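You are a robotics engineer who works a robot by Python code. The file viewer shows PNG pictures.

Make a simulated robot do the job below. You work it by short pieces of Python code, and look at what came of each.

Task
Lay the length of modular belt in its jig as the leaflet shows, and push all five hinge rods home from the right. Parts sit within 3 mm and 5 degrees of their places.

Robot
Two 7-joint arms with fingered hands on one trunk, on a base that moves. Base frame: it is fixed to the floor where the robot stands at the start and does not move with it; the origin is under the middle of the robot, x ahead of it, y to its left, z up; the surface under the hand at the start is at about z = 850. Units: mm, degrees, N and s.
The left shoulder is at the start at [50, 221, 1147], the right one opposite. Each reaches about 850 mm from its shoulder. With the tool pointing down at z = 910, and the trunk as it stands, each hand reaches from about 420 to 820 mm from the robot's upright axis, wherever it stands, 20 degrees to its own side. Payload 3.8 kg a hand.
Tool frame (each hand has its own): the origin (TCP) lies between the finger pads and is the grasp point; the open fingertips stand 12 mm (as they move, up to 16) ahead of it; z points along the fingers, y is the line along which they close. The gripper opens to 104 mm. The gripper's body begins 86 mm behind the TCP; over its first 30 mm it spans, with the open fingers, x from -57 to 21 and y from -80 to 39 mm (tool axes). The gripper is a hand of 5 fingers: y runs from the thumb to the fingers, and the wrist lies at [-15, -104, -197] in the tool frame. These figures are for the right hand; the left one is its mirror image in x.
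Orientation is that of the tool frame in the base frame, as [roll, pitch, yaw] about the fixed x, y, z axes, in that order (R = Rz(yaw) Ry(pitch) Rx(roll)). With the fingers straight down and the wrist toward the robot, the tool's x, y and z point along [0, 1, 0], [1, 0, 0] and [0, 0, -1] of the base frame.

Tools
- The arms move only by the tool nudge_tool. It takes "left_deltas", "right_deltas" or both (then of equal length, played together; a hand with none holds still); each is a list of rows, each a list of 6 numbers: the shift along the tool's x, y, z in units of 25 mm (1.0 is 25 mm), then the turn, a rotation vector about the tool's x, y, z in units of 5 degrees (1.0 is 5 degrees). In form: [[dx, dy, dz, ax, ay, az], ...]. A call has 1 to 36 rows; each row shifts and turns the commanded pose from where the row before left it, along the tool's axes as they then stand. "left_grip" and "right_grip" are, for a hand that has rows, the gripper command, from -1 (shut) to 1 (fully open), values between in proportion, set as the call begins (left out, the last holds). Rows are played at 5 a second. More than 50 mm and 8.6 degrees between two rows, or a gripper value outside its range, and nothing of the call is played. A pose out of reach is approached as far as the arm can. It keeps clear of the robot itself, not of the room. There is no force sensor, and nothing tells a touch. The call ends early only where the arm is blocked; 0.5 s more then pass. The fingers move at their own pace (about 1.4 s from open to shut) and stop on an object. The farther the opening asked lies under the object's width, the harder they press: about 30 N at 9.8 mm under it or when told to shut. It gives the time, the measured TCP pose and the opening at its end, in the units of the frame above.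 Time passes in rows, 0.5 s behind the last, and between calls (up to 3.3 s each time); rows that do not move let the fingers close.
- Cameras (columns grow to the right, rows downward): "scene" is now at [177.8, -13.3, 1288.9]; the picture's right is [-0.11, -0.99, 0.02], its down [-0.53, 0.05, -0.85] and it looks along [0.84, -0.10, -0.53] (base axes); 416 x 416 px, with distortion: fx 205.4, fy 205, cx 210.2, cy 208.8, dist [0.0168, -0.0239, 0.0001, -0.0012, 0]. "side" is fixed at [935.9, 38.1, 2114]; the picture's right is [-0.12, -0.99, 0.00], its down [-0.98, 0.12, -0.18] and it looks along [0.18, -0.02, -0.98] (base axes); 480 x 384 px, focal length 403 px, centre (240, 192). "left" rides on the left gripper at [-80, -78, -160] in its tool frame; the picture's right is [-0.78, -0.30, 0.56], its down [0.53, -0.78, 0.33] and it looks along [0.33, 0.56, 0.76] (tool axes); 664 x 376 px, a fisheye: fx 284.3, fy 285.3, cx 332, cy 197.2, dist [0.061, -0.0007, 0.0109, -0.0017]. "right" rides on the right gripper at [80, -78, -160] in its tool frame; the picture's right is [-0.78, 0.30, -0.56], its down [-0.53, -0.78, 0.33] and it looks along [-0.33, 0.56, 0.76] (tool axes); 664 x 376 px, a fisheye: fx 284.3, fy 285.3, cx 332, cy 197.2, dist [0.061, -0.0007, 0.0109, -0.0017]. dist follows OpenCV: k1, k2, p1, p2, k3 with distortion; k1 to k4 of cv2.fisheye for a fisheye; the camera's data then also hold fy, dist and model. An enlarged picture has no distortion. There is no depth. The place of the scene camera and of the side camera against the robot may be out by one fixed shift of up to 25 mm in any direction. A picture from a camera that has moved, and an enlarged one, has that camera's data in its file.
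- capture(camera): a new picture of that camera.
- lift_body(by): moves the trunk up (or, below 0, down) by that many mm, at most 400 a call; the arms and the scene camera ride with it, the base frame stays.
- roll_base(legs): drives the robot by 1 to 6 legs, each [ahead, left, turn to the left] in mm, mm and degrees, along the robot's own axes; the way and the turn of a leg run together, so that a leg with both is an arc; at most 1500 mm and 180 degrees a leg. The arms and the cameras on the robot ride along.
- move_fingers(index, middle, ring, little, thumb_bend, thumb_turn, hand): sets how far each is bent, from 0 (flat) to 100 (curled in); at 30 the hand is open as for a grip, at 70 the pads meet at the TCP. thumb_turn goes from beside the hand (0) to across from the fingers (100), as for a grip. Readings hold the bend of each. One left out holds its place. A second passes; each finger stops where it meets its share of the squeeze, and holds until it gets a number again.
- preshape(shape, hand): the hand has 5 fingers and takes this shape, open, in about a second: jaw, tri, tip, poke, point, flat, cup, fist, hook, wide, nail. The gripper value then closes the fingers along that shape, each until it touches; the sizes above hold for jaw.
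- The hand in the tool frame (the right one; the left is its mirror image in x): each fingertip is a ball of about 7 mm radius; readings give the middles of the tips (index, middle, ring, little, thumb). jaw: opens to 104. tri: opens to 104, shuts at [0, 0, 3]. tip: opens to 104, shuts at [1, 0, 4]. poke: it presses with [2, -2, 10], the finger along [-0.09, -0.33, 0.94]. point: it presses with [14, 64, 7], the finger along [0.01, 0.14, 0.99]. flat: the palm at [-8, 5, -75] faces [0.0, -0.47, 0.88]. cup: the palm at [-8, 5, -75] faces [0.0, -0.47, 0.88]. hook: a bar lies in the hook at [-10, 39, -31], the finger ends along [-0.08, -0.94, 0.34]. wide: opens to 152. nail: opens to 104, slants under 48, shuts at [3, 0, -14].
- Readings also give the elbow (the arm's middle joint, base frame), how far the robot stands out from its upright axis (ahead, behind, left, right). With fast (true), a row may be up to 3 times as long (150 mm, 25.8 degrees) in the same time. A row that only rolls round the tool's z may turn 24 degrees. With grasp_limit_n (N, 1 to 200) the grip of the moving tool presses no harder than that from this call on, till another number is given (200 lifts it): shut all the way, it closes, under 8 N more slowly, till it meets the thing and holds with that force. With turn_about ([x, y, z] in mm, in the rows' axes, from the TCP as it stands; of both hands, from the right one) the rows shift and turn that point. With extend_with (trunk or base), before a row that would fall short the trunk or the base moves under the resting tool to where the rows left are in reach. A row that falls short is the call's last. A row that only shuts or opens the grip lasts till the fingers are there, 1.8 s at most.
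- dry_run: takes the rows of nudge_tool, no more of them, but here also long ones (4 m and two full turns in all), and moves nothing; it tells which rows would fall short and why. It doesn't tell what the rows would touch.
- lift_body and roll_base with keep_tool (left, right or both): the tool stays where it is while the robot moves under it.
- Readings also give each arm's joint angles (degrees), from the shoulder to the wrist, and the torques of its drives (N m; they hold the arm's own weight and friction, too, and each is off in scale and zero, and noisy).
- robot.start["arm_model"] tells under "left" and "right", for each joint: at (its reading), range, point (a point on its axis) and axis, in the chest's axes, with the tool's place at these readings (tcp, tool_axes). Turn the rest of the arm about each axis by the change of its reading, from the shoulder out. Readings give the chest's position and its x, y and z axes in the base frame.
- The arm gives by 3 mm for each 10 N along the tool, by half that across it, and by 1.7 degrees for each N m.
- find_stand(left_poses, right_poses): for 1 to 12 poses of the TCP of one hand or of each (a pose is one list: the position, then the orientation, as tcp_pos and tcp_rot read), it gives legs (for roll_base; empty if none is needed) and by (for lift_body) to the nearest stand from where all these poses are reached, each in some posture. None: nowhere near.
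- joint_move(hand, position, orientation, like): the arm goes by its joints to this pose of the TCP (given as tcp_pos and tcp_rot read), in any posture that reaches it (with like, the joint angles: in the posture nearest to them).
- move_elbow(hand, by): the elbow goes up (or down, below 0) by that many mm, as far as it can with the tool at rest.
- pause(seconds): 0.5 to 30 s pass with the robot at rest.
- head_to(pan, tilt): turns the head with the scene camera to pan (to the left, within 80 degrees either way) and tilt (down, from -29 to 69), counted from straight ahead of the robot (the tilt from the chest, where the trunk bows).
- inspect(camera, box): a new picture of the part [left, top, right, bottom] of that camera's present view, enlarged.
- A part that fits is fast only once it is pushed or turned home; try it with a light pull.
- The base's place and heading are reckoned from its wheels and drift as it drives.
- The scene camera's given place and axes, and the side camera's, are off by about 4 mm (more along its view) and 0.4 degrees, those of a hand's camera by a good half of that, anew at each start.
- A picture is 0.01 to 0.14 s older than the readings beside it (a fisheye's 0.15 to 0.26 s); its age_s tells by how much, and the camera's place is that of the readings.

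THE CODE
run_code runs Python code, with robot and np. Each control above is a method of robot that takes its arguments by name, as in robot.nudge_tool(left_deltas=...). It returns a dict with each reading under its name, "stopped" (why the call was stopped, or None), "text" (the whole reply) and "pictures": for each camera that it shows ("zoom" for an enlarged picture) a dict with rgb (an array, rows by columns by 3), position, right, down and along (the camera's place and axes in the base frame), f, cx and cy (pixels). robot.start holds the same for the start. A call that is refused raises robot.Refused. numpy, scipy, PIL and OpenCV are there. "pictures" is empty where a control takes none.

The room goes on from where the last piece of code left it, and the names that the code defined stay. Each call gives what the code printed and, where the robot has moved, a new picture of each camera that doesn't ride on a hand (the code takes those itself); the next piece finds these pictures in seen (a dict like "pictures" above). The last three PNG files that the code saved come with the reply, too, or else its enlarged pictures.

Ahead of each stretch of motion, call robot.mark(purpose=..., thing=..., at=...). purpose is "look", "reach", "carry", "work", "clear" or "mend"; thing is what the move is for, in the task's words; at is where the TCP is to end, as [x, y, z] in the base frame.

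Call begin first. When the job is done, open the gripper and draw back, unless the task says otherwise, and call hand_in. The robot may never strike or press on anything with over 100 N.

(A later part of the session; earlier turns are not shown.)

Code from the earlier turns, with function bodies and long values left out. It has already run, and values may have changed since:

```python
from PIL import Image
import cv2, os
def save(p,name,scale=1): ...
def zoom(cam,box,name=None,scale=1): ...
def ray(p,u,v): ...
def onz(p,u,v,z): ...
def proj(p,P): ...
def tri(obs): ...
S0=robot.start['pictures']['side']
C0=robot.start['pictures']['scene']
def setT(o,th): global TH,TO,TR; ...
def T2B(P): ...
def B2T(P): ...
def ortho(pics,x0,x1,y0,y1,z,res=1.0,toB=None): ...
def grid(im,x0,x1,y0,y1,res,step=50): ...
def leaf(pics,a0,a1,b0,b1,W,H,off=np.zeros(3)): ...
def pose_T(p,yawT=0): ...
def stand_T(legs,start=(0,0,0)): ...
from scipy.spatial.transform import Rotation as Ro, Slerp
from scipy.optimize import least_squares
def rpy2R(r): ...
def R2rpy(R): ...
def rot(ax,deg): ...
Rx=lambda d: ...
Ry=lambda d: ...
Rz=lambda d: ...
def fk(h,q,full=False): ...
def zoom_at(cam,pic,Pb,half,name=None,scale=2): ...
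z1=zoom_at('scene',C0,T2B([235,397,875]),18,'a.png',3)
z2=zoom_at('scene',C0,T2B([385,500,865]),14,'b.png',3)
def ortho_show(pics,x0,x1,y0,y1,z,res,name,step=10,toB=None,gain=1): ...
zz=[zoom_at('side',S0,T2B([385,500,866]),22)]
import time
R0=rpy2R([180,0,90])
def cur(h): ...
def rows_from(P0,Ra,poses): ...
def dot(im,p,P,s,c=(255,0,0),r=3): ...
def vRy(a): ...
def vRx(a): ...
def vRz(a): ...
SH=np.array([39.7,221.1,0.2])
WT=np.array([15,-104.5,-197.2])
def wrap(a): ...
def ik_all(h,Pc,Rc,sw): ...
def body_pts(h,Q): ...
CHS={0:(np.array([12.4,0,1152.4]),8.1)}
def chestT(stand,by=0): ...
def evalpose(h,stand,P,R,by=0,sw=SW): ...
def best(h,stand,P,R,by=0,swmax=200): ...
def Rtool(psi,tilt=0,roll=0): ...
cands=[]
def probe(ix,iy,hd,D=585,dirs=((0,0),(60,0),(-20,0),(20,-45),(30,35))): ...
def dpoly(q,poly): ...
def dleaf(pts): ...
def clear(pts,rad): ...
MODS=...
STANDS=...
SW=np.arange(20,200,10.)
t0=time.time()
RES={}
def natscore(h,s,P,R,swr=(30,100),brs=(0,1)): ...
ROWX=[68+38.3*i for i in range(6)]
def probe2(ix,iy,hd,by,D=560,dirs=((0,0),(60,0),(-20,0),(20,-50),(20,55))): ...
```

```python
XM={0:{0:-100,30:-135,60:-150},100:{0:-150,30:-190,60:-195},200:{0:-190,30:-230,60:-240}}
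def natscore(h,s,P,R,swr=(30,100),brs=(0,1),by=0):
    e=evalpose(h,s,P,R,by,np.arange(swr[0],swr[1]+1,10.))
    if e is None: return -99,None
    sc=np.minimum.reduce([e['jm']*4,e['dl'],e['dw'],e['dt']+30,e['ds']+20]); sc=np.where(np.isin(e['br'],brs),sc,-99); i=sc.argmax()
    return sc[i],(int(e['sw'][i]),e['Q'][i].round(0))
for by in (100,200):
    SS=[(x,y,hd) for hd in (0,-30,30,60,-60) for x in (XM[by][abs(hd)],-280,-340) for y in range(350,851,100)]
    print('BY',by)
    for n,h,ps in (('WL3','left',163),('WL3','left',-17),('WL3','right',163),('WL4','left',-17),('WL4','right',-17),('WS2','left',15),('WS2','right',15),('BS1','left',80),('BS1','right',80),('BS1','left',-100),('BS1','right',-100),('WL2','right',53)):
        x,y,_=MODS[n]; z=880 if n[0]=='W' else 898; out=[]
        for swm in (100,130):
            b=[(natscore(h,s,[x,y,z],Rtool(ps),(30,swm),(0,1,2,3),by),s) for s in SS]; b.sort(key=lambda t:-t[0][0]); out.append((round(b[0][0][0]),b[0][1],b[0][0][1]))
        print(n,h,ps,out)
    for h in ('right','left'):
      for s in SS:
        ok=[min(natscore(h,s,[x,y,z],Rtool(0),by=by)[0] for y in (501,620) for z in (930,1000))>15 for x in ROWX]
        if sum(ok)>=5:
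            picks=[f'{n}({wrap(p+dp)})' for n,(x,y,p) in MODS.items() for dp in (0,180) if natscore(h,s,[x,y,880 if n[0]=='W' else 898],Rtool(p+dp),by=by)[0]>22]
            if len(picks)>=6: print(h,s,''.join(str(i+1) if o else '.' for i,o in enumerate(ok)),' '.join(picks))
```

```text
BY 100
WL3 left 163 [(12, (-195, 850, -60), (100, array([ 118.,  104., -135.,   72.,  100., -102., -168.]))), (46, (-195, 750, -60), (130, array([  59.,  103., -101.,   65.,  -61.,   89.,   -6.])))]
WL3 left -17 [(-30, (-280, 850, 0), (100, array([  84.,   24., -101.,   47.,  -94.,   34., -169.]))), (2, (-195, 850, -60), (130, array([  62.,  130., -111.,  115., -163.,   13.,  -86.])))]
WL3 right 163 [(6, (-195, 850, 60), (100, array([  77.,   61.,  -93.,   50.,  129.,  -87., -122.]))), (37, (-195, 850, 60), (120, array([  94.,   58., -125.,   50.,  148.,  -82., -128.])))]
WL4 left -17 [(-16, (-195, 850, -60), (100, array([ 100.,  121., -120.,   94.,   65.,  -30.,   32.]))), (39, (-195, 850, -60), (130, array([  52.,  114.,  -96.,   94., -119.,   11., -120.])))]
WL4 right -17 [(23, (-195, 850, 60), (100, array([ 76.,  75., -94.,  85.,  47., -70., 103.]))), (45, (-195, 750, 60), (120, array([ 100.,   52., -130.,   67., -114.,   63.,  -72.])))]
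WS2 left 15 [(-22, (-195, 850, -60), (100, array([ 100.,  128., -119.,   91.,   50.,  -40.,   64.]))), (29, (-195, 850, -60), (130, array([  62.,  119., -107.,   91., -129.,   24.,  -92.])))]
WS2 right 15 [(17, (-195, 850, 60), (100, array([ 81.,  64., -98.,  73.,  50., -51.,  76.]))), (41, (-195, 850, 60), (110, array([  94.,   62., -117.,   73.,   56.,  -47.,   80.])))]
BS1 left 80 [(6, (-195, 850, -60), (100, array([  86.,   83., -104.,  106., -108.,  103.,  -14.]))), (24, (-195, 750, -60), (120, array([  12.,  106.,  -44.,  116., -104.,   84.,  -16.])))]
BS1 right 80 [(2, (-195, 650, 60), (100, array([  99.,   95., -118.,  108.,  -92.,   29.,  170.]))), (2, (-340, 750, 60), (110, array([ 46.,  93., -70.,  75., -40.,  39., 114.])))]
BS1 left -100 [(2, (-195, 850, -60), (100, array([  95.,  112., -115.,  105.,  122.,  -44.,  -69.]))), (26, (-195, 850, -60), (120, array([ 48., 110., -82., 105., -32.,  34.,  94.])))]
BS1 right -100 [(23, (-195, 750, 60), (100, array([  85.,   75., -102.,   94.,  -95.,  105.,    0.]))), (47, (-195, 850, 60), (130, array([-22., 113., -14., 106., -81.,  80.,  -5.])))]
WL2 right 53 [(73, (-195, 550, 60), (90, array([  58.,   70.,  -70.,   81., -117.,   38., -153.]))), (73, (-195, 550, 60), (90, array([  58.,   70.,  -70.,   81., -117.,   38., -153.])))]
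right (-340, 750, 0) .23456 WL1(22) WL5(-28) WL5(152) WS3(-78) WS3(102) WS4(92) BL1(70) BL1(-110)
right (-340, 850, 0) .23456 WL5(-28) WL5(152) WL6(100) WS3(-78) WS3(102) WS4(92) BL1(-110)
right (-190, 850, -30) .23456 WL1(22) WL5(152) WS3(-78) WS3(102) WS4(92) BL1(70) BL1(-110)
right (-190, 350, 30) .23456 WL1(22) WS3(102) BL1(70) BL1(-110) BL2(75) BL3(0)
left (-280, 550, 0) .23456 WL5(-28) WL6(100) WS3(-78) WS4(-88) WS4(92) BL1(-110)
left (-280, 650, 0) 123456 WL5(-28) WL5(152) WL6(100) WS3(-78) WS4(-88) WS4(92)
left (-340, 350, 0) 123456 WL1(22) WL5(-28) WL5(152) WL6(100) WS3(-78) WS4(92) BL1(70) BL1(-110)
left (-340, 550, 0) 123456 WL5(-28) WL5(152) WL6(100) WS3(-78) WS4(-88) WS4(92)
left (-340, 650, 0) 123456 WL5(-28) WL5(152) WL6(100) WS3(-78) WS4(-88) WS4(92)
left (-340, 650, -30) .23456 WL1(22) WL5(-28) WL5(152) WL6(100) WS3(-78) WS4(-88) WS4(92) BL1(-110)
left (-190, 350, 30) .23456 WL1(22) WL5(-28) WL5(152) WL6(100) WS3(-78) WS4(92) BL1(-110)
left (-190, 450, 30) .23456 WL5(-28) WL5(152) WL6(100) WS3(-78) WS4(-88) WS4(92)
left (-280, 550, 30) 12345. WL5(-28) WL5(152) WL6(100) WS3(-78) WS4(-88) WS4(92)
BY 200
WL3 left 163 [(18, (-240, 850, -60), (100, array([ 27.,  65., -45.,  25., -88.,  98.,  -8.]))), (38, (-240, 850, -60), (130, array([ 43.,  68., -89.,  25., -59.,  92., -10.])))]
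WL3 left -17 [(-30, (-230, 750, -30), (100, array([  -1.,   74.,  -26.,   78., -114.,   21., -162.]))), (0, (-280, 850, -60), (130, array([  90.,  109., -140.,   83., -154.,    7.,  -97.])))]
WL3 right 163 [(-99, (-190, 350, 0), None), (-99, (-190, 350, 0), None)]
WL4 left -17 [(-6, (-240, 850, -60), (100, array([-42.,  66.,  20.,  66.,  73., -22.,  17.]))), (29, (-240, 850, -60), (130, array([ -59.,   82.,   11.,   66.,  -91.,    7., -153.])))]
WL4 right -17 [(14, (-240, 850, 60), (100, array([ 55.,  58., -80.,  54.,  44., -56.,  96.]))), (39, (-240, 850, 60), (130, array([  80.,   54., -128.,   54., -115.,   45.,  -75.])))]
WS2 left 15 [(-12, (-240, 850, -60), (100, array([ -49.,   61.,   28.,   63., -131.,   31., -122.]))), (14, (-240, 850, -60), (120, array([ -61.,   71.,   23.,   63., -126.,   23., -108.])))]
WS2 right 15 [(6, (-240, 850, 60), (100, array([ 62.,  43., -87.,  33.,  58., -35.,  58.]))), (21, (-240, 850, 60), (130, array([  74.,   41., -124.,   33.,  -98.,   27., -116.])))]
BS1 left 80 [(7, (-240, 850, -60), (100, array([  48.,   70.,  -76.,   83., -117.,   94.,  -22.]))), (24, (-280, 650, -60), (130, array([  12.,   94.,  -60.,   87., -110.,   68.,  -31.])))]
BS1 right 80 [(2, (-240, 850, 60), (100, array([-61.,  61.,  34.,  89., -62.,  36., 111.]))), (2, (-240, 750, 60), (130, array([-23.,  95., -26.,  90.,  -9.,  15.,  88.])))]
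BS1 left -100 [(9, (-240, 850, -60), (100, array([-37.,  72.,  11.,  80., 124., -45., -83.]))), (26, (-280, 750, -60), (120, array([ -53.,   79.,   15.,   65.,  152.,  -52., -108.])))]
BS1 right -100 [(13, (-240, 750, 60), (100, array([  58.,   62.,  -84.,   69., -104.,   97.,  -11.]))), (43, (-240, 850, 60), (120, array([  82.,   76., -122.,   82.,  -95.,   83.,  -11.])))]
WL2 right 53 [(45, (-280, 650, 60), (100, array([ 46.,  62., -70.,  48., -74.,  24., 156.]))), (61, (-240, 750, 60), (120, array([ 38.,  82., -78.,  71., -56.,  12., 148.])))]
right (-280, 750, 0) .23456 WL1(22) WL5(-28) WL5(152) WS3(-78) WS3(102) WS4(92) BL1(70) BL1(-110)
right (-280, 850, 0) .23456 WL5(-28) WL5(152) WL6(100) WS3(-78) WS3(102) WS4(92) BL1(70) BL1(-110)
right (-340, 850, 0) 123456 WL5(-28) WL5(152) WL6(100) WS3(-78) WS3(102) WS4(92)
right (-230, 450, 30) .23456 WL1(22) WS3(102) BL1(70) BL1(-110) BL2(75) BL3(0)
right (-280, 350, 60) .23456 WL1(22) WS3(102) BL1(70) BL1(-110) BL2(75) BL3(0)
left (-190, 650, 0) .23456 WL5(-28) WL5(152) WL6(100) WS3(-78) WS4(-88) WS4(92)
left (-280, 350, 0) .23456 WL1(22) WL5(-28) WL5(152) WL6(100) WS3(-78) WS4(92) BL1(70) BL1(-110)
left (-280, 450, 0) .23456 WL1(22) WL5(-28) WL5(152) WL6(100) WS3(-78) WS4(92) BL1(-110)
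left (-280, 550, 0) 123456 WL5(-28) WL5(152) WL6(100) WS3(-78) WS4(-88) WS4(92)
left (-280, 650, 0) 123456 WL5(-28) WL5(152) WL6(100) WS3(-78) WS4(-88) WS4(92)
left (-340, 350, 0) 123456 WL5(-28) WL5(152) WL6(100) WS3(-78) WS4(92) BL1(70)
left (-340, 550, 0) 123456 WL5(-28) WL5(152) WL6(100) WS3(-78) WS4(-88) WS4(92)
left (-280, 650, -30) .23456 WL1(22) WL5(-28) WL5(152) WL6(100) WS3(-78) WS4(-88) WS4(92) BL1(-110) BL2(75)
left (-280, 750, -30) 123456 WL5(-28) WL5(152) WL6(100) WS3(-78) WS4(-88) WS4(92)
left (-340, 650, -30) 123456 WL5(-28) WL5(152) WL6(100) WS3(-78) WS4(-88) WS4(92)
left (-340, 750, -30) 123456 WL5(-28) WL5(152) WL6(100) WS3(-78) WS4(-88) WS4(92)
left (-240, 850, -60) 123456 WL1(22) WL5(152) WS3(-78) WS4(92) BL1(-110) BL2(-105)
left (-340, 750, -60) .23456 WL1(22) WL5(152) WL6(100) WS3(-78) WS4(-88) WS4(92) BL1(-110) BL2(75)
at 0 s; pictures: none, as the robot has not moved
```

```python
from scipy.ndimage import map_coordinates, gaussian_filter
G=dict(bw=10.75,H=16.,P=38.2,kw=11.,gap=1.0,rw=6.,rend=3.5,hW=12.,hB=40.,rr=1.5,kp=25.)
def seg(a,b,ds,out,w=1.,trim=0.6):
    a=np.array(a,float);b=np.array(b,float);L=np.linalg.norm(b-a); n=max(2,int(round(L/ds))) if not isinstance(ds,int) else ds
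    t=(b-a)/L; s=trim+(L-2*trim)*(np.arange(n)+.5)/n
    out.append(np.concatenate([a+s[:,None]*t,np.tile(t,(n,1)),np.full((n,1),w)],1))
def arc(c,r,a0,a1,n,out,w=1.):
    a=np.radians(a0+(a1-a0)*(np.arange(n)+.5)/n); z=np.zeros(n)
    out.append(np.stack([c[0]+r*np.cos(a),c[1]+z,c[2]+r*np.sin(a),-np.sin(a),z,np.cos(a),z+w],1))
def sil(c2,r,cam2):
    d=cam2-c2; D=np.linalg.norm(d); a=np.arctan2(d[1],d[0]); b=np.arccos(min(1,r/D))
    return [a+b,a-b]
class Mod:
    def __init__(s,kind): s.kind=kind; s.n=4 if kind[1]=='L' else 2
    def dims(s):
        L=s.n*G['kp']; return L,L/2-G['gap']/2,G['H']+G['h'+s.kind[0]],L/2-G['rend']
    def kn(s):
        L=s.n*G['kp']; return [(sx,-sx*(L/2-G['kp']/4-G['kp']*k)) for sx in (-1,1) for k in range(s.n)]
    def prims(s):
        L,hl,top,rl=s.dims(); H=G['H']; r=H/2; e=G['rr']*0.45
        B=[((-G['bw'],-hl,0),(G['bw'],hl,H)),((-G['rw'],-rl,H-1),(G['rw'],rl,top-G['rr'])),((-G['rw']+e,-rl+e,H-1),(G['rw']-e,rl-e,top-e))]; C=[]
        for sx,y in s.kn():
            B.append(((min(0,sx*G['P']/2),y-G['kw']/2,0),(max(0,sx*G['P']/2),y+G['kw']/2,H))); C.append((sx*G['P']/2,r,y-G['kw']/2,y+G['kw']/2,r))
        return B,C
    def edges(s,cam):
        L,hl,top,rl=s.dims(); H=G['H']; r=H/2; bw=G['bw']; hp=G['P']/2; k=G['kw']/2; o=[]
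        for sx,y in s.kn():
            for sy in (-1,1):
                yy=y+sy*k
                arc((sx*hp,yy,r),r,-90 if sx>0 else 90,90 if sx>0 else 270,12,o)
                seg((sx*bw,yy,H),(sx*hp,yy,H),4,o); seg((sx*bw,yy,0),(sx*hp,yy,0),3,o,0.3)
            for a in sil(np.array([sx*hp,r]),r,cam[[0,2]]):
                ca=np.cos(a); w=(1. if np.sin(a)>-0.5 else .5) if ca*sx>0 else 0.
                if ca*sx<=0: a=np.pi/2*np.sign(np.sin(a)); w=0.
                seg((sx*hp+r*np.cos(a),y-k,r+r*np.sin(a)),(sx*hp+r*np.cos(a),y+k,r+r*np.sin(a)),5,o,w)
            y0=y+sx*k; y1=np.clip(y+sx*(G['kp']-k),-hl,hl)
            seg((sx*bw,y0,H),(sx*bw,y1,H),6,o); seg((sx*bw,y0,0),(sx*bw,y1,0),4,o,0.3)
        for sy in (-1,1):
            seg((-bw,sy*hl,H),(bw,sy*hl,H),9,o); seg((sy*bw,sy*hl,0),(sy*bw,sy*hl,H),7,o)
        rr=G['rr']; rw=G['rw']; nl=s.n*9; nv=5 if s.kind[0]=='W' else 16
        for sx in (-1,1):
            c=np.array([sx*(rw-rr),top-rr]); A=[a for a in sil(c,rr,cam[[0,2]]) if np.cos(a)*sx>=0 and np.sin(a)>=0]
            a=A[0] if A else np.arctan2(1,sx); q=c+rr*np.array([np.cos(a),np.sin(a)])
            seg((q[0],-rl+rr,q[1]),(q[0],rl-rr,q[1]),nl,o,1. if A else 0.)
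            c=np.array([sx*(rl-rr),top-rr]); A=[a for a in sil(c,rr,cam[[1,2]]) if np.cos(a)*sx>=0 and np.sin(a)>=0]
            a=A[0] if A else np.arctan2(1,sx); q=c+rr*np.array([np.cos(a),np.sin(a)])
            seg((-rw+rr,q[0],q[1]),(rw-rr,q[0],q[1]),4,o,1. if A else 0.)
            seg((sx*rw,-rl+rr,H),(sx*rw,rl-rr,H),nl,o,0.4)
            for sy in (-1,1):
                c=np.array([sx*(rw-rr),sy*(rl-rr)]); A=[a for a in sil(c,rr,cam[[0,1]]) if np.cos(a)*sx>=0 and np.sin(a)*sy>=0]
                a=A[0] if A else np.arctan2(sy,sx); q=c+(rr+0.0)*np.array([np.cos(a),np.sin(a)])
                seg((q[0],q[1],H+1),(q[0],q[1],top-rr),nv,o,1. if A else 0.)
        return np.concatenate(o)
J=dict(hx=126.,hy=109.,th=8.,P=38.2,sy=101.,sw=8.,sh=10.,st=4.5,rw=3.6,rh=3.5,rt=2.5)
class Jig:
    kind='J'
    def prims(s):
        B=[((-J['hx'],-J['hy'],-J['th']),(J['hx'],J['hy'],0))]
        for i in range(6):
            x=(i-2.5)*J['P']; B.append(((x-J['rt'],-J['sy'],0),(x+J['rt'],J['sy'],J['rh'])))
            for sy in (-1,1):
                ys=sorted([sy*(J['hy']-J['st']),sy*J['hy']]); B.append(((x-J['sw'],ys[0],0),(x+J['sw'],ys[1],J['sh'])))
                ys=sorted([sy*J['sy'],sy*J['hy']]); B.append(((x-J['sw'],ys[0],0),(x+J['sw'],ys[1],J['sh']*.5)))
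        return B,[]
    def edges(s,cam):
        o=[]; hx,hy=J['hx'],J['hy']
        for sg in (-1,1):
            z=-J['th'] if cam[0]*sg>hx else 0; seg((sg*hx,-hy+2,z),(sg*hx,hy-2,z),50,o,0.6)
            z=-J['th'] if cam[1]*sg>hy else 0; seg((-hx+2,sg*hy,z),(hx-2,sg*hy,z),50,o,0.6)
        for i in range(6):
            x=(i-2.5)*J['P']
            for sx in (-1,1):
                near=(cam[0]-x)*sx>0
                if near: seg((x+sx*J['rw'],-J['sy']+2,0),(x+sx*J['rw'],J['sy']-2,0),30,o,0.2)
                else: seg((x+sx*J['rw'],-J['sy']+2,0),(x+sx*J['rw'],J['sy']-2,0),30,o,0.)
                seg((x+sx*J['rt'],-J['sy']+2,J['rh']),(x+sx*J['rt'],J['sy']-2,J['rh']),30,o,0.6 if not near else 0.2)
            for sy in (-1,1):
                y0=sy*(hy-J['st']); y1=sy*hy; h=J['sh']; w=J['sw']
                seg((x-w,y1,h),(x+w,y1,h),6,o); seg((x-w,y0,h),(x+w,y0,h),6,o,0.6); seg((x-w,y1,0),(x+w,y1,0),5,o,0.6)
                for sx in (-1,1):
                    seg((x+sx*w,y0,h),(x+sx*w,y1,h),2,o); seg((x+sx*w,y1,0),(x+sx*w,y1,h),4,o)
                    seg((x+sx*w,sy*J['sy'],0),(x+sx*w,sy*J['sy'],h*.4),2,o,0.5)
                    seg((x+sx*w,sy*J['sy'],0),(x+sx*4.5,sy*J['sy'],0),2,o,0.5)
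        return np.concatenate(o)
def blocked(P,cam,prims,eps=0.25):
    B,C=prims; d=cam-P; d=np.where(np.abs(d)<1e-9,1e-9,d); hit=np.zeros(len(P),bool)
    for lo,hi in B:
        t0=(np.array(lo)+eps-P)/d; t1=(np.array(hi)-eps-P)/d
        a=np.minimum(t0,t1).max(1); b=np.maximum(t0,t1).min(1); hit|=(b>np.maximum(a,0.002))&(a<1)
    for cx,cz,y0,y1,r in C:
        q=P[:,[0,2]]-[cx,cz]; e=d[:,[0,2]]; A=(e*e).sum(1); Bq=(q*e).sum(1); D=Bq**2-A*((q*q).sum(1)-(r-eps)**2); sq=np.sqrt(np.maximum(D,0))
        t0=(y0+eps-P[:,1])/d[:,1]; t1=(y1-eps-P[:,1])/d[:,1]
        a=np.maximum((-Bq-sq)/A,np.minimum(t0,t1)); b=np.minimum((-Bq+sq)/A,np.maximum(t0,t1)); hit|=(D>0)&(b>np.maximum(a,0.002))&(a<1)
    return hit
def prep(p):
    if 'g' not in p:
        im=np.sqrt(p['rgb'].astype(np.float32)+8)*12; p['g']=cv2.GaussianBlur(im,(0,0),0.9)
    return p['g']
def visible(p,m,R,t,others=(),spheres=()):
    cam=R.T@(p['position']-t); E=m.edges(cam); Pw=E[:,:3]@R.T+t
    ok=(E[:,6]>0)&~blocked(E[:,:3],cam,m.prims())
    for m2,R2,t2 in others: ok&=~blocked((Pw-t2)@R2,R2.T@(p['position']-t2),m2.prims())
    if len(spheres):
        d=p['position']-Pw; L=np.linalg.norm(d,axis=1); d/=L[:,None]
        for c,r in spheres:
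            v=c-Pw; s=np.clip((v*d).sum(1),0,L); ok&=np.linalg.norm(v-s[:,None]*d,axis=1)>r
    ok&=((Pw-p['position'])@p['along'])>20
    uv=proj(p,Pw); h,w=p['rgb'].shape[:2]; ok&=(uv[:,0]>4)&(uv[:,0]<w-4)&(uv[:,1]>4)&(uv[:,1]<h-4)
    if 'mask' in p: ok&=~p['mask'][np.clip(uv[:,1].astype(int),0,h-1),np.clip(uv[:,0].astype(int),0,w-1)]
    tv=proj(p,Pw+0.1*E[:,3:6]@R.T)-uv; ln=np.linalg.norm(tv,axis=1); sc=p['f']/np.median(np.linalg.norm(Pw-p['position'],axis=1))
    ok&=ln>0.03*sc
    tv/=np.maximum(ln,1e-9)[:,None]
    return np.where(ok)[0],uv[ok],np.stack([-tv[ok,1],tv[ok,0]],1),E[ok,6],sc
def samp(g,X): 
    sh=X.shape[:-1]; X=X.reshape(sh[0],-1,2).astype(np.float32)-0.5
    return cv2.remap(g,X[...,0].copy(),X[...,1].copy(),cv2.INTER_LINEAR,borderMode=cv2.BORDER_REPLICATE).reshape(sh+(3,))
def match(p,uv,n,rpx,thr=2.0):
    g=prep(p); s=np.arange(-np.ceil(rpx)-1.5,np.ceil(rpx)+1.51,0.5); t=np.stack([n[:,1],-n[:,0]],1)
    pr=sum(samp(g,uv[:,None]+s[None,:,None]*n[:,None]+k*t[:,None]) for k in (-1.5,0,1.5))/3
    gr=np.linalg.norm(pr[:,2:]-pr[:,:-2],axis=2); s=s[1:-1]
    pk=(gr[:,1:-1]>=gr[:,:-2])&(gr[:,1:-1]>gr[:,2:]); sc=np.where(pk,np.sqrt(gr[:,1:-1])*np.exp(-0.5*(s[1:-1]/(rpx*0.7))**2),0)
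    i=sc.argmax(1)+1; k=np.arange(len(uv)); a,b,c=gr[k,i-1],gr[k,i],gr[k,i+1]
    off=s[i]+0.25*(a-c)/np.minimum(a-2*b+c,-1e-6); w=np.where((sc.max(1)>0)&(b>thr),np.minimum(1,b/10),0)
    return np.clip(off,-rpx-2,rpx+2),w
def pose_from(x,R,t,dof):
    v=np.zeros(6); v[list(dof)]=x; return Ro.from_rotvec(np.radians(v[3:])).as_matrix()@R,t+v[:3]
def coarse(pics,m,R,t,rng=8,step=0.75,yaws=(0,),others=(),spheres=(),axes=None):
    bestv=(-1,None); ax=np.eye(3)[:2] if axes is None else axes
    D=np.array([a*ax[0]+b*ax[1] for a in np.arange(-rng,rng+.01,step) for b in np.arange(-rng,rng+.01,step)])
    for yw in yaws:
        R1=Rz(yw)@R; tot=np.zeros(len(D)); W=0
        for p in pics:
            idx,uv,n,w,sc=visible(p,m,R1,t,others,spheres)
            if len(idx)<10: continue
            k=slice(None,None,max(1,len(idx)//250)); idx,uv,n,w=idx[k],uv[k],n[k],w[k]
            Pw=m.edges(R1.T@(p['position']-t))[idx,:3]@R1.T+t
            sg=max(1,0.5*step*sc); g=cv2.GaussianBlur(prep(p),(0,0),sg)
            X=proj(p,(Pw[None]+D[:,None]).reshape(-1,3)).reshape(len(D),-1,2)
            gr=np.linalg.norm(samp(g,X+sg*n)-samp(g,X-sg*n),axis=2); tot+=(np.minimum(gr,30)*w).sum(1); W+=w.sum()
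        if W and tot.max()/W>bestv[0]: bestv=(tot.max()/W,(R1,t+D[tot.argmax()]))
    return bestv[1]
def fit(pics,m,R,t,dof=(0,1,5),rs=(2.5,1.6,1.0,0.7,0.6),others=(),spheres=(),prior=None,keys=(),D=None):
    R0_,t0_=R,t
    for r in rs:
        obs=[]
        for p in pics:
            idx,uv,n,w,sc=visible(p,m,R,t,others,spheres)
            if len(idx)<5: continue
            off,w2=match(p,uv,n,max(1.5,r*sc)); obs.append((p,idx,uv+off[:,None]*n,n,np.sqrt(w*w2),sc))
        if not obs: return R,t,dict(n=0)
        def res(x):
            R1,t1=pose_from(x[:len(dof)],R,t,dof)
            for k,v in zip(keys,x[len(dof):]): D[k]=v
            o=[((proj(p,m.edges(R.T@(p['position']-t))[idx,:3]@R1.T+t1)-q)*n).sum(1)*w/sc for p,idx,q,n,w,sc in obs] if keys else [((proj(p,Ec[i]@R1.T+t1)-q)*n).sum(1)*w/sc for i,(p,idx,q,n,w,sc) in enumerate(obs)]
            if prior is not None: o.append(np.repeat(np.r_[t1-t0_,np.degrees(Ro.from_matrix(R1@R0_.T).as_rotvec())]*np.array(prior)*0.1,10))
            if keys: o.append((x[len(dof):]-x0[len(dof):])*0.1)
            return np.concatenate(o)
        Ec=[m.edges(R.T@(p['position']-t))[idx,:3] for p,idx,*_ in obs]
        x0=np.r_[np.zeros(len(dof)),[D[k] for k in keys]]
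        s=least_squares(res,x0+1e-3,loss='cauchy',f_scale=max(0.15,r/4),diff_step=None,max_nfev=25); rr=res(s.x)
        R,t=pose_from(s.x[:len(dof)],R,t,dof)
    W=np.concatenate([o[4] for o in obs]); e=np.abs(rr[:len(W)][W>0.3]/W[W>0.3])
    return R,t,dict(n=len(W),used=len(e),med=round(float(np.median(e)),3),inl=round(float((e<0.35).sum()/len(W)),2))
def draw(p,objs,name=None,s=2,spheres=(),gam=0.75,crop=None):
    im=(255*(p['rgb']/255.)**gam).astype(np.uint8); im=cv2.resize(im,None,fx=s,fy=s,interpolation=cv2.INTER_CUBIC)
    for i,(m,R,t) in enumerate(objs):
        idx,uv,n,w,sc=visible(p,m,R,t,objs[:i]+objs[i+1:],spheres)
        for q in uv: cv2.circle(im,(int(q[0]*s*16-8),int(q[1]*s*16-8)),20,[(255,0,0),(0,255,0),(255,255,0),(255,0,255)][i%4],-1,cv2.LINE_AA,4)
    if name: Image.fromarray(im).save(name)
    return im
def inT(p,Rm=None,o=None):
    Rm=TR if Rm is None else Rm; o=TO if o is None else o; q=dict(p)
    q['position']=(np.array(p['position'],float)-o)@Rm
    for k in ('right','down','along'): q[k]=np.array(p[k],float)@Rm
    return q
def yaw_of(R): return np.degrees(np.arctan2(-R[0,1],R[1,1]))
ps=inT(zz[0]); m=Mod('WL'); R,t=coarse([ps],m,Rz(22),np.array([385,500,852.]),yaws=(-2,0,2))
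R,t,info=fit([ps],m,R,t,dof=(0,1,2,5)); print(t,yaw_of(R),info); draw(ps,[(m,R,t)],'a.png')
pc=inT(z2); R2,t2=coarse([pc],m,R,t,rng=15); R2,t2,info=fit([pc],m,R2,t2,dof=(0,1,2,5)); print(t2,yaw_of(R2),info); draw(pc,[(m,R2,t2)],'b.png',3)
pc=inT(z1); m=Mod('BL'); R2,t2=coarse([pc],m,Rz(70),np.array([235,398,852.]),rng=15,yaws=(-3,0,3)); R2,t2,info=fit([pc],m,R2,t2,dof=(0,1,2,5)); print(t2,yaw_of(R2),info); draw(pc,[(m,R2,t2)],'c.png',3)
```

```text
[385.29 499.73 856.11] 21.534637227754253 {'n': 398, 'used': 375, 'med': 0.173, 'inl': 0.67}
[384.46 503.71 857.08] 21.64882074849117 {'n': 320, 'used': 303, 'med': 0.228, 'inl': 0.63}
[237.58 402.6  851.35] 66.78381097283703 {'n': 318, 'used': 214, 'med': 0.19, 'inl': 0.42}
at 0 s; pictures: a.png, b.png, c.png
```

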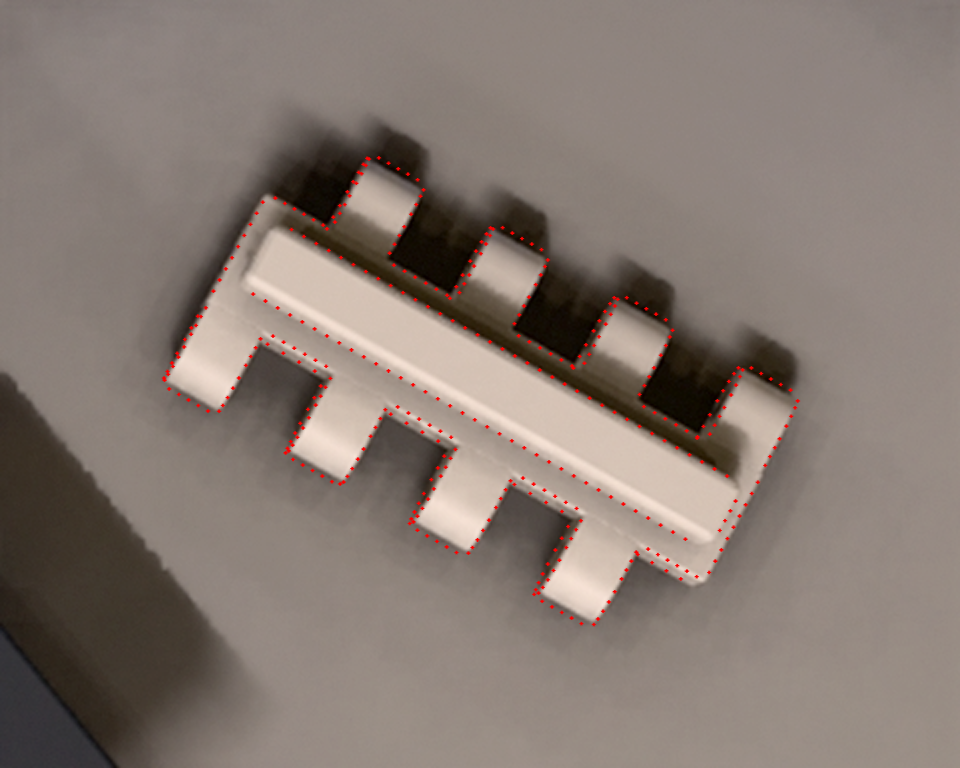

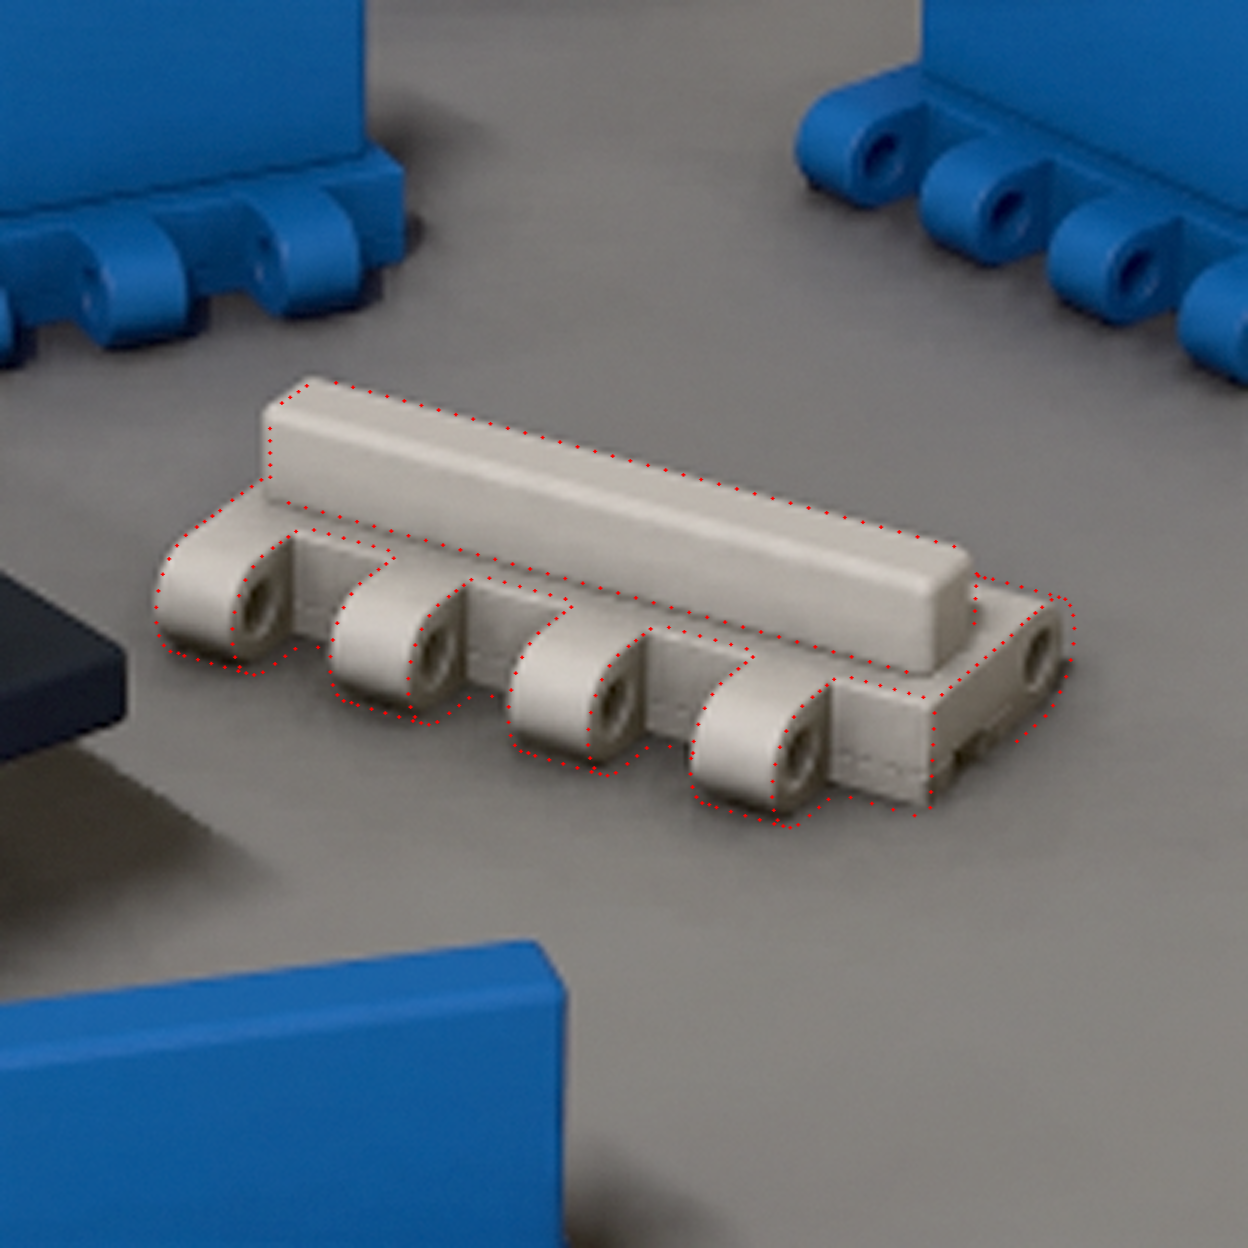

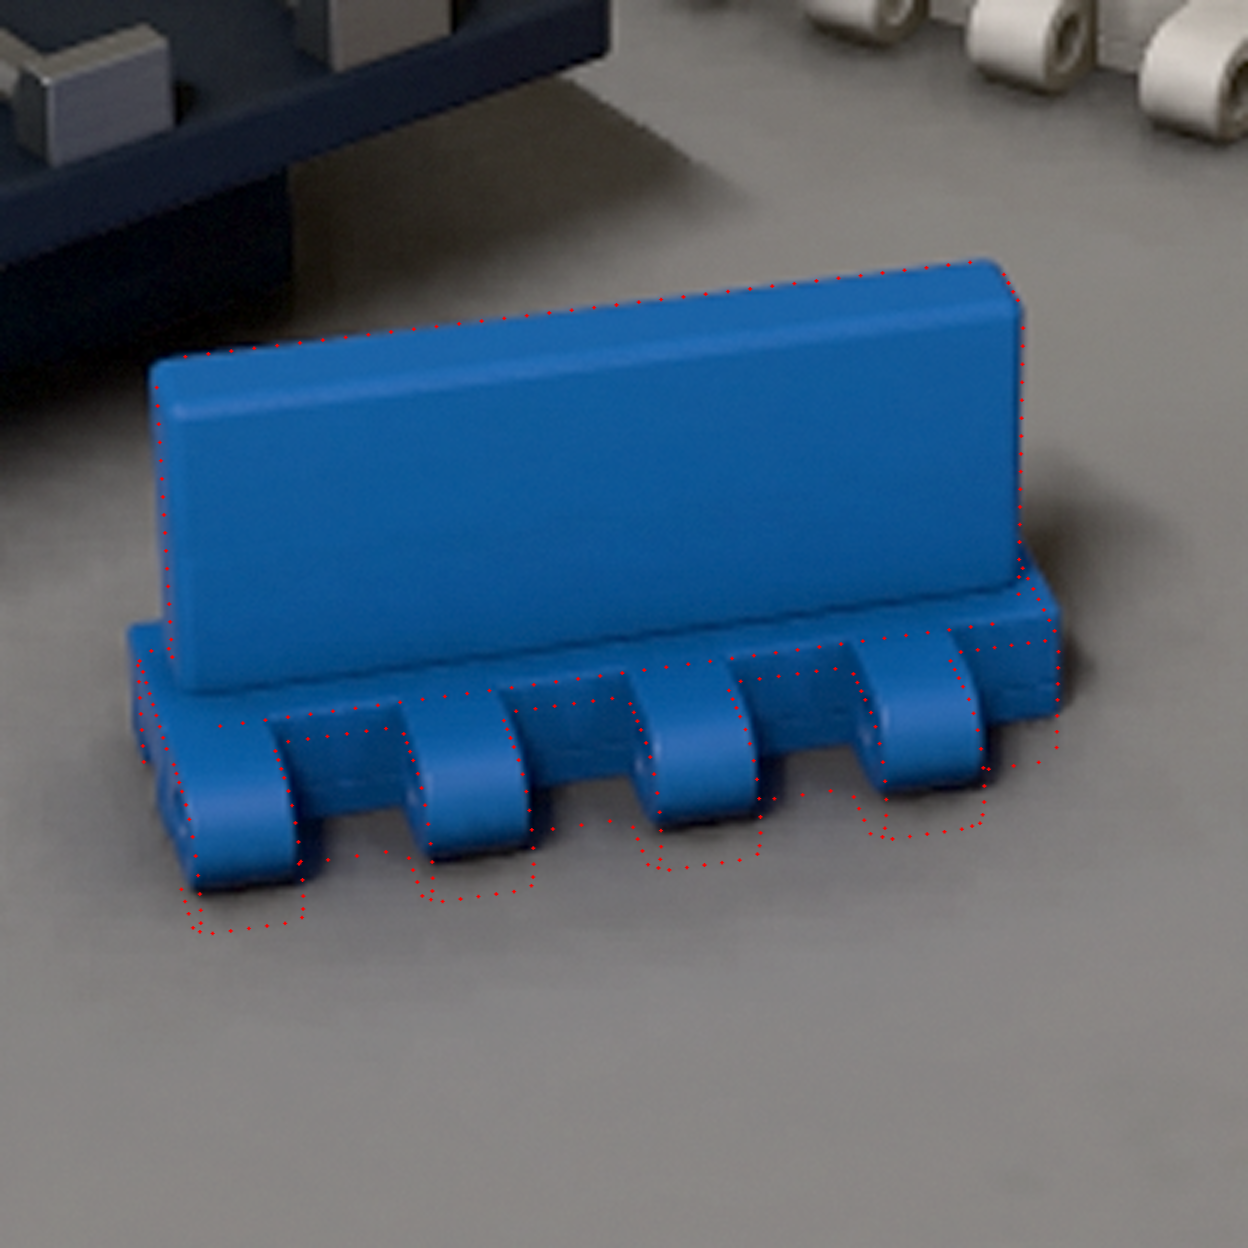

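```python
def joint_fit(items,D,keys,dof=(0,1,2,5),rs=(2.0,1.4,1.0,0.7,0.6)):
    "items: list of [pics,m,R,t,others,spheres]"
    for r in rs:
        obs=[]
        for k,(pics,m,R,t,oth,sph) in enumerate(items):
            for p in pics:
                idx,uv,n,w,sc=visible(p,m,R,t,oth,sph)
                if len(idx)<5: continue
                off,w2=match(p,uv,n,max(1.5,r*sc)); obs.append((k,p,idx,uv+off[:,None]*n,n,np.sqrt(w*w2),sc))
        nd=len(dof); x0=np.r_[[D[k] for k in keys],np.zeros(nd*len(items))]; cache={}
        def res(x):
            key=tuple(x[:len(keys)])
            for k,v in zip(keys,key): D[k]=v
            if key not in cache: cache[key]=[items[k][1].edges(items[k][2].T@(p['position']-items[k][3]))[idx,:3] for k,p,idx,*_ in obs]
            Ec=cache[key]; o=[]
            PS=[pose_from(x[len(keys)+nd*k:len(keys)+nd*(k+1)],it[2],it[3],dof) for k,it in enumerate(items)]
            for i,(k,p,idx,q,n,w,sc) in enumerate(obs): o.append(((proj(p,Ec[i]@PS[k][0].T+PS[k][1])-q)*n).sum(1)*w/sc)
            o.append((x-x0)*0.05); return np.concatenate(o)
        s=least_squares(res,x0+1e-3,loss='cauchy',f_scale=max(0.15,r/4),max_nfev=12); rr=res(s.x)
        for k,it in enumerate(items): it[2],it[3]=pose_from(s.x[len(keys)+nd*k:len(keys)+nd*(k+1)],it[2],it[3],dof)
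    return np.median(np.abs(rr[rr!=0]))
G.update(H=14.,hB=37.,hW=13.,kw=10.6,bw=10.7,P=38.3)
items=[]
for n,cam in (('WL1','side'),('WL1','scene'),('BL1','side'),('BL1','scene'),('BL2','side'),('BL2','scene'),('BL3','scene'),('WS1','side'),('WS3','side'),('WL5','side'),('WL2','side')):
    x,y,ps_=MODS[n]; p=inT(zoom_at(cam,S0 if cam=='side' else C0,T2B([x,y,875]),26 if cam=='side' else 20)); m=Mod(n[:2])
    R,t=coarse([p],m,Rz(ps_),np.array([x,y,857.]),rng=12,yaws=(-6,-3,0,3,6)); R,t,info=fit([p],m,R,t,dof=(0,1,2,5)); items.append([[p],m,R,t,(),()]); print(n,cam,t,round(yaw_of(R),1),info)
t0=time.time(); print(joint_fit(items,G,['bw','H','P','kw','gap','rw','rend','hW','hB']),time.time()-t0,{k:round(v,2) for k,v in G.items()})
for it in items: print(it[3],round(yaw_of(it[2]),1))
draw(items[1][0][0],[tuple(items[1][1:4])],'a.png',3);draw(items[3][0][0],[tuple(items[3][1:4])],'b.png',3);draw(items[0][0][0],[tuple(items[0][1:4])],'c.png',3);
```

```text
WL1 side [385.63 499.46 855.71] 21.6 {'n': 399, 'used': 392, 'med': 0.233, 'inl': 0.56}
WL1 scene [381.96 501.94 859.76] 21.8 {'n': 321, 'used': 309, 'med': 0.169, 'inl': 0.64}
BL1 side [236.57 396.59 861.42] 66.8 {'n': 404, 'used': 401, 'med': 0.278, 'inl': 0.61}
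BL1 scene [235.77 400.78 858.02] 67.1 {'n': 318, 'used': 314, 'med': 0.183, 'inl': 0.74}
BL2 side [394.84 634.5  854.97] 76.0 {'n': 392, 'used': 366, 'med': 0.244, 'inl': 0.63}
BL2 scene [392.9  639.25 856.77] 76.3 {'n': 328, 'used': 321, 'med': 0.252, 'inl': 0.58}
BL3 scene [531.29 562.98 852.37] 3.0 {'n': 340, 'used': 336, 'med': 0.289, 'inl': 0.58}
WS1 side [429.65 716.06 858.54] 83.8 {'n': 212, 'used': 205, 'med': 0.298, 'inl': 0.58}
WS3 side [ 89.75 776.89 860.1 ] -77.8 {'n': 214, 'used': 212, 'med': 0.253, 'inl': 0.57}
WL5 side [ 66.18 917.89 863.67] -29.1 {'n': 422, 'used': 420, 'med': 0.239, 'inl': 0.6}
WL2 side [483.91 814.59 863.03] 51.9 {'n': 456, 'used': 455, 'med': 0.271, 'inl': 0.58}
0.10181161558515717 33.30891442298889 {'bw': np.float64(11.33), 'H': np.float64(12.91), 'P': np.float64(38.91), 'kw': np.float64(11.17), 'gap': np.float64(0.5), 'rw': np.float64(5.75), 'rend': np.float64(3.46), 'hW': np.float64(13.28), 'hB': np.float64(36.52), 'rr': 1.5, 'kp': 25.0}
[385.15 499.73 859.36] 21.7
[384.63 505.35 858.66] 22.0
[236.58 396.36 860.2 ] 67.1
[236.33 401.69 858.95] 67.0
[394.16 634.13 859.87] 76.2
[394.04 640.99 857.48] 75.8
[527.94 559.33 855.91] 2.8
[429.64 716.01 859.84] 84.4
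[ 89.01 778.76 853.35] -77.9
[ 65.27 919.8  858.99] -29.0
[484.77 815.35 859.04] 51.8
at 0 s; pictures: a.png, b.png, c.png
```

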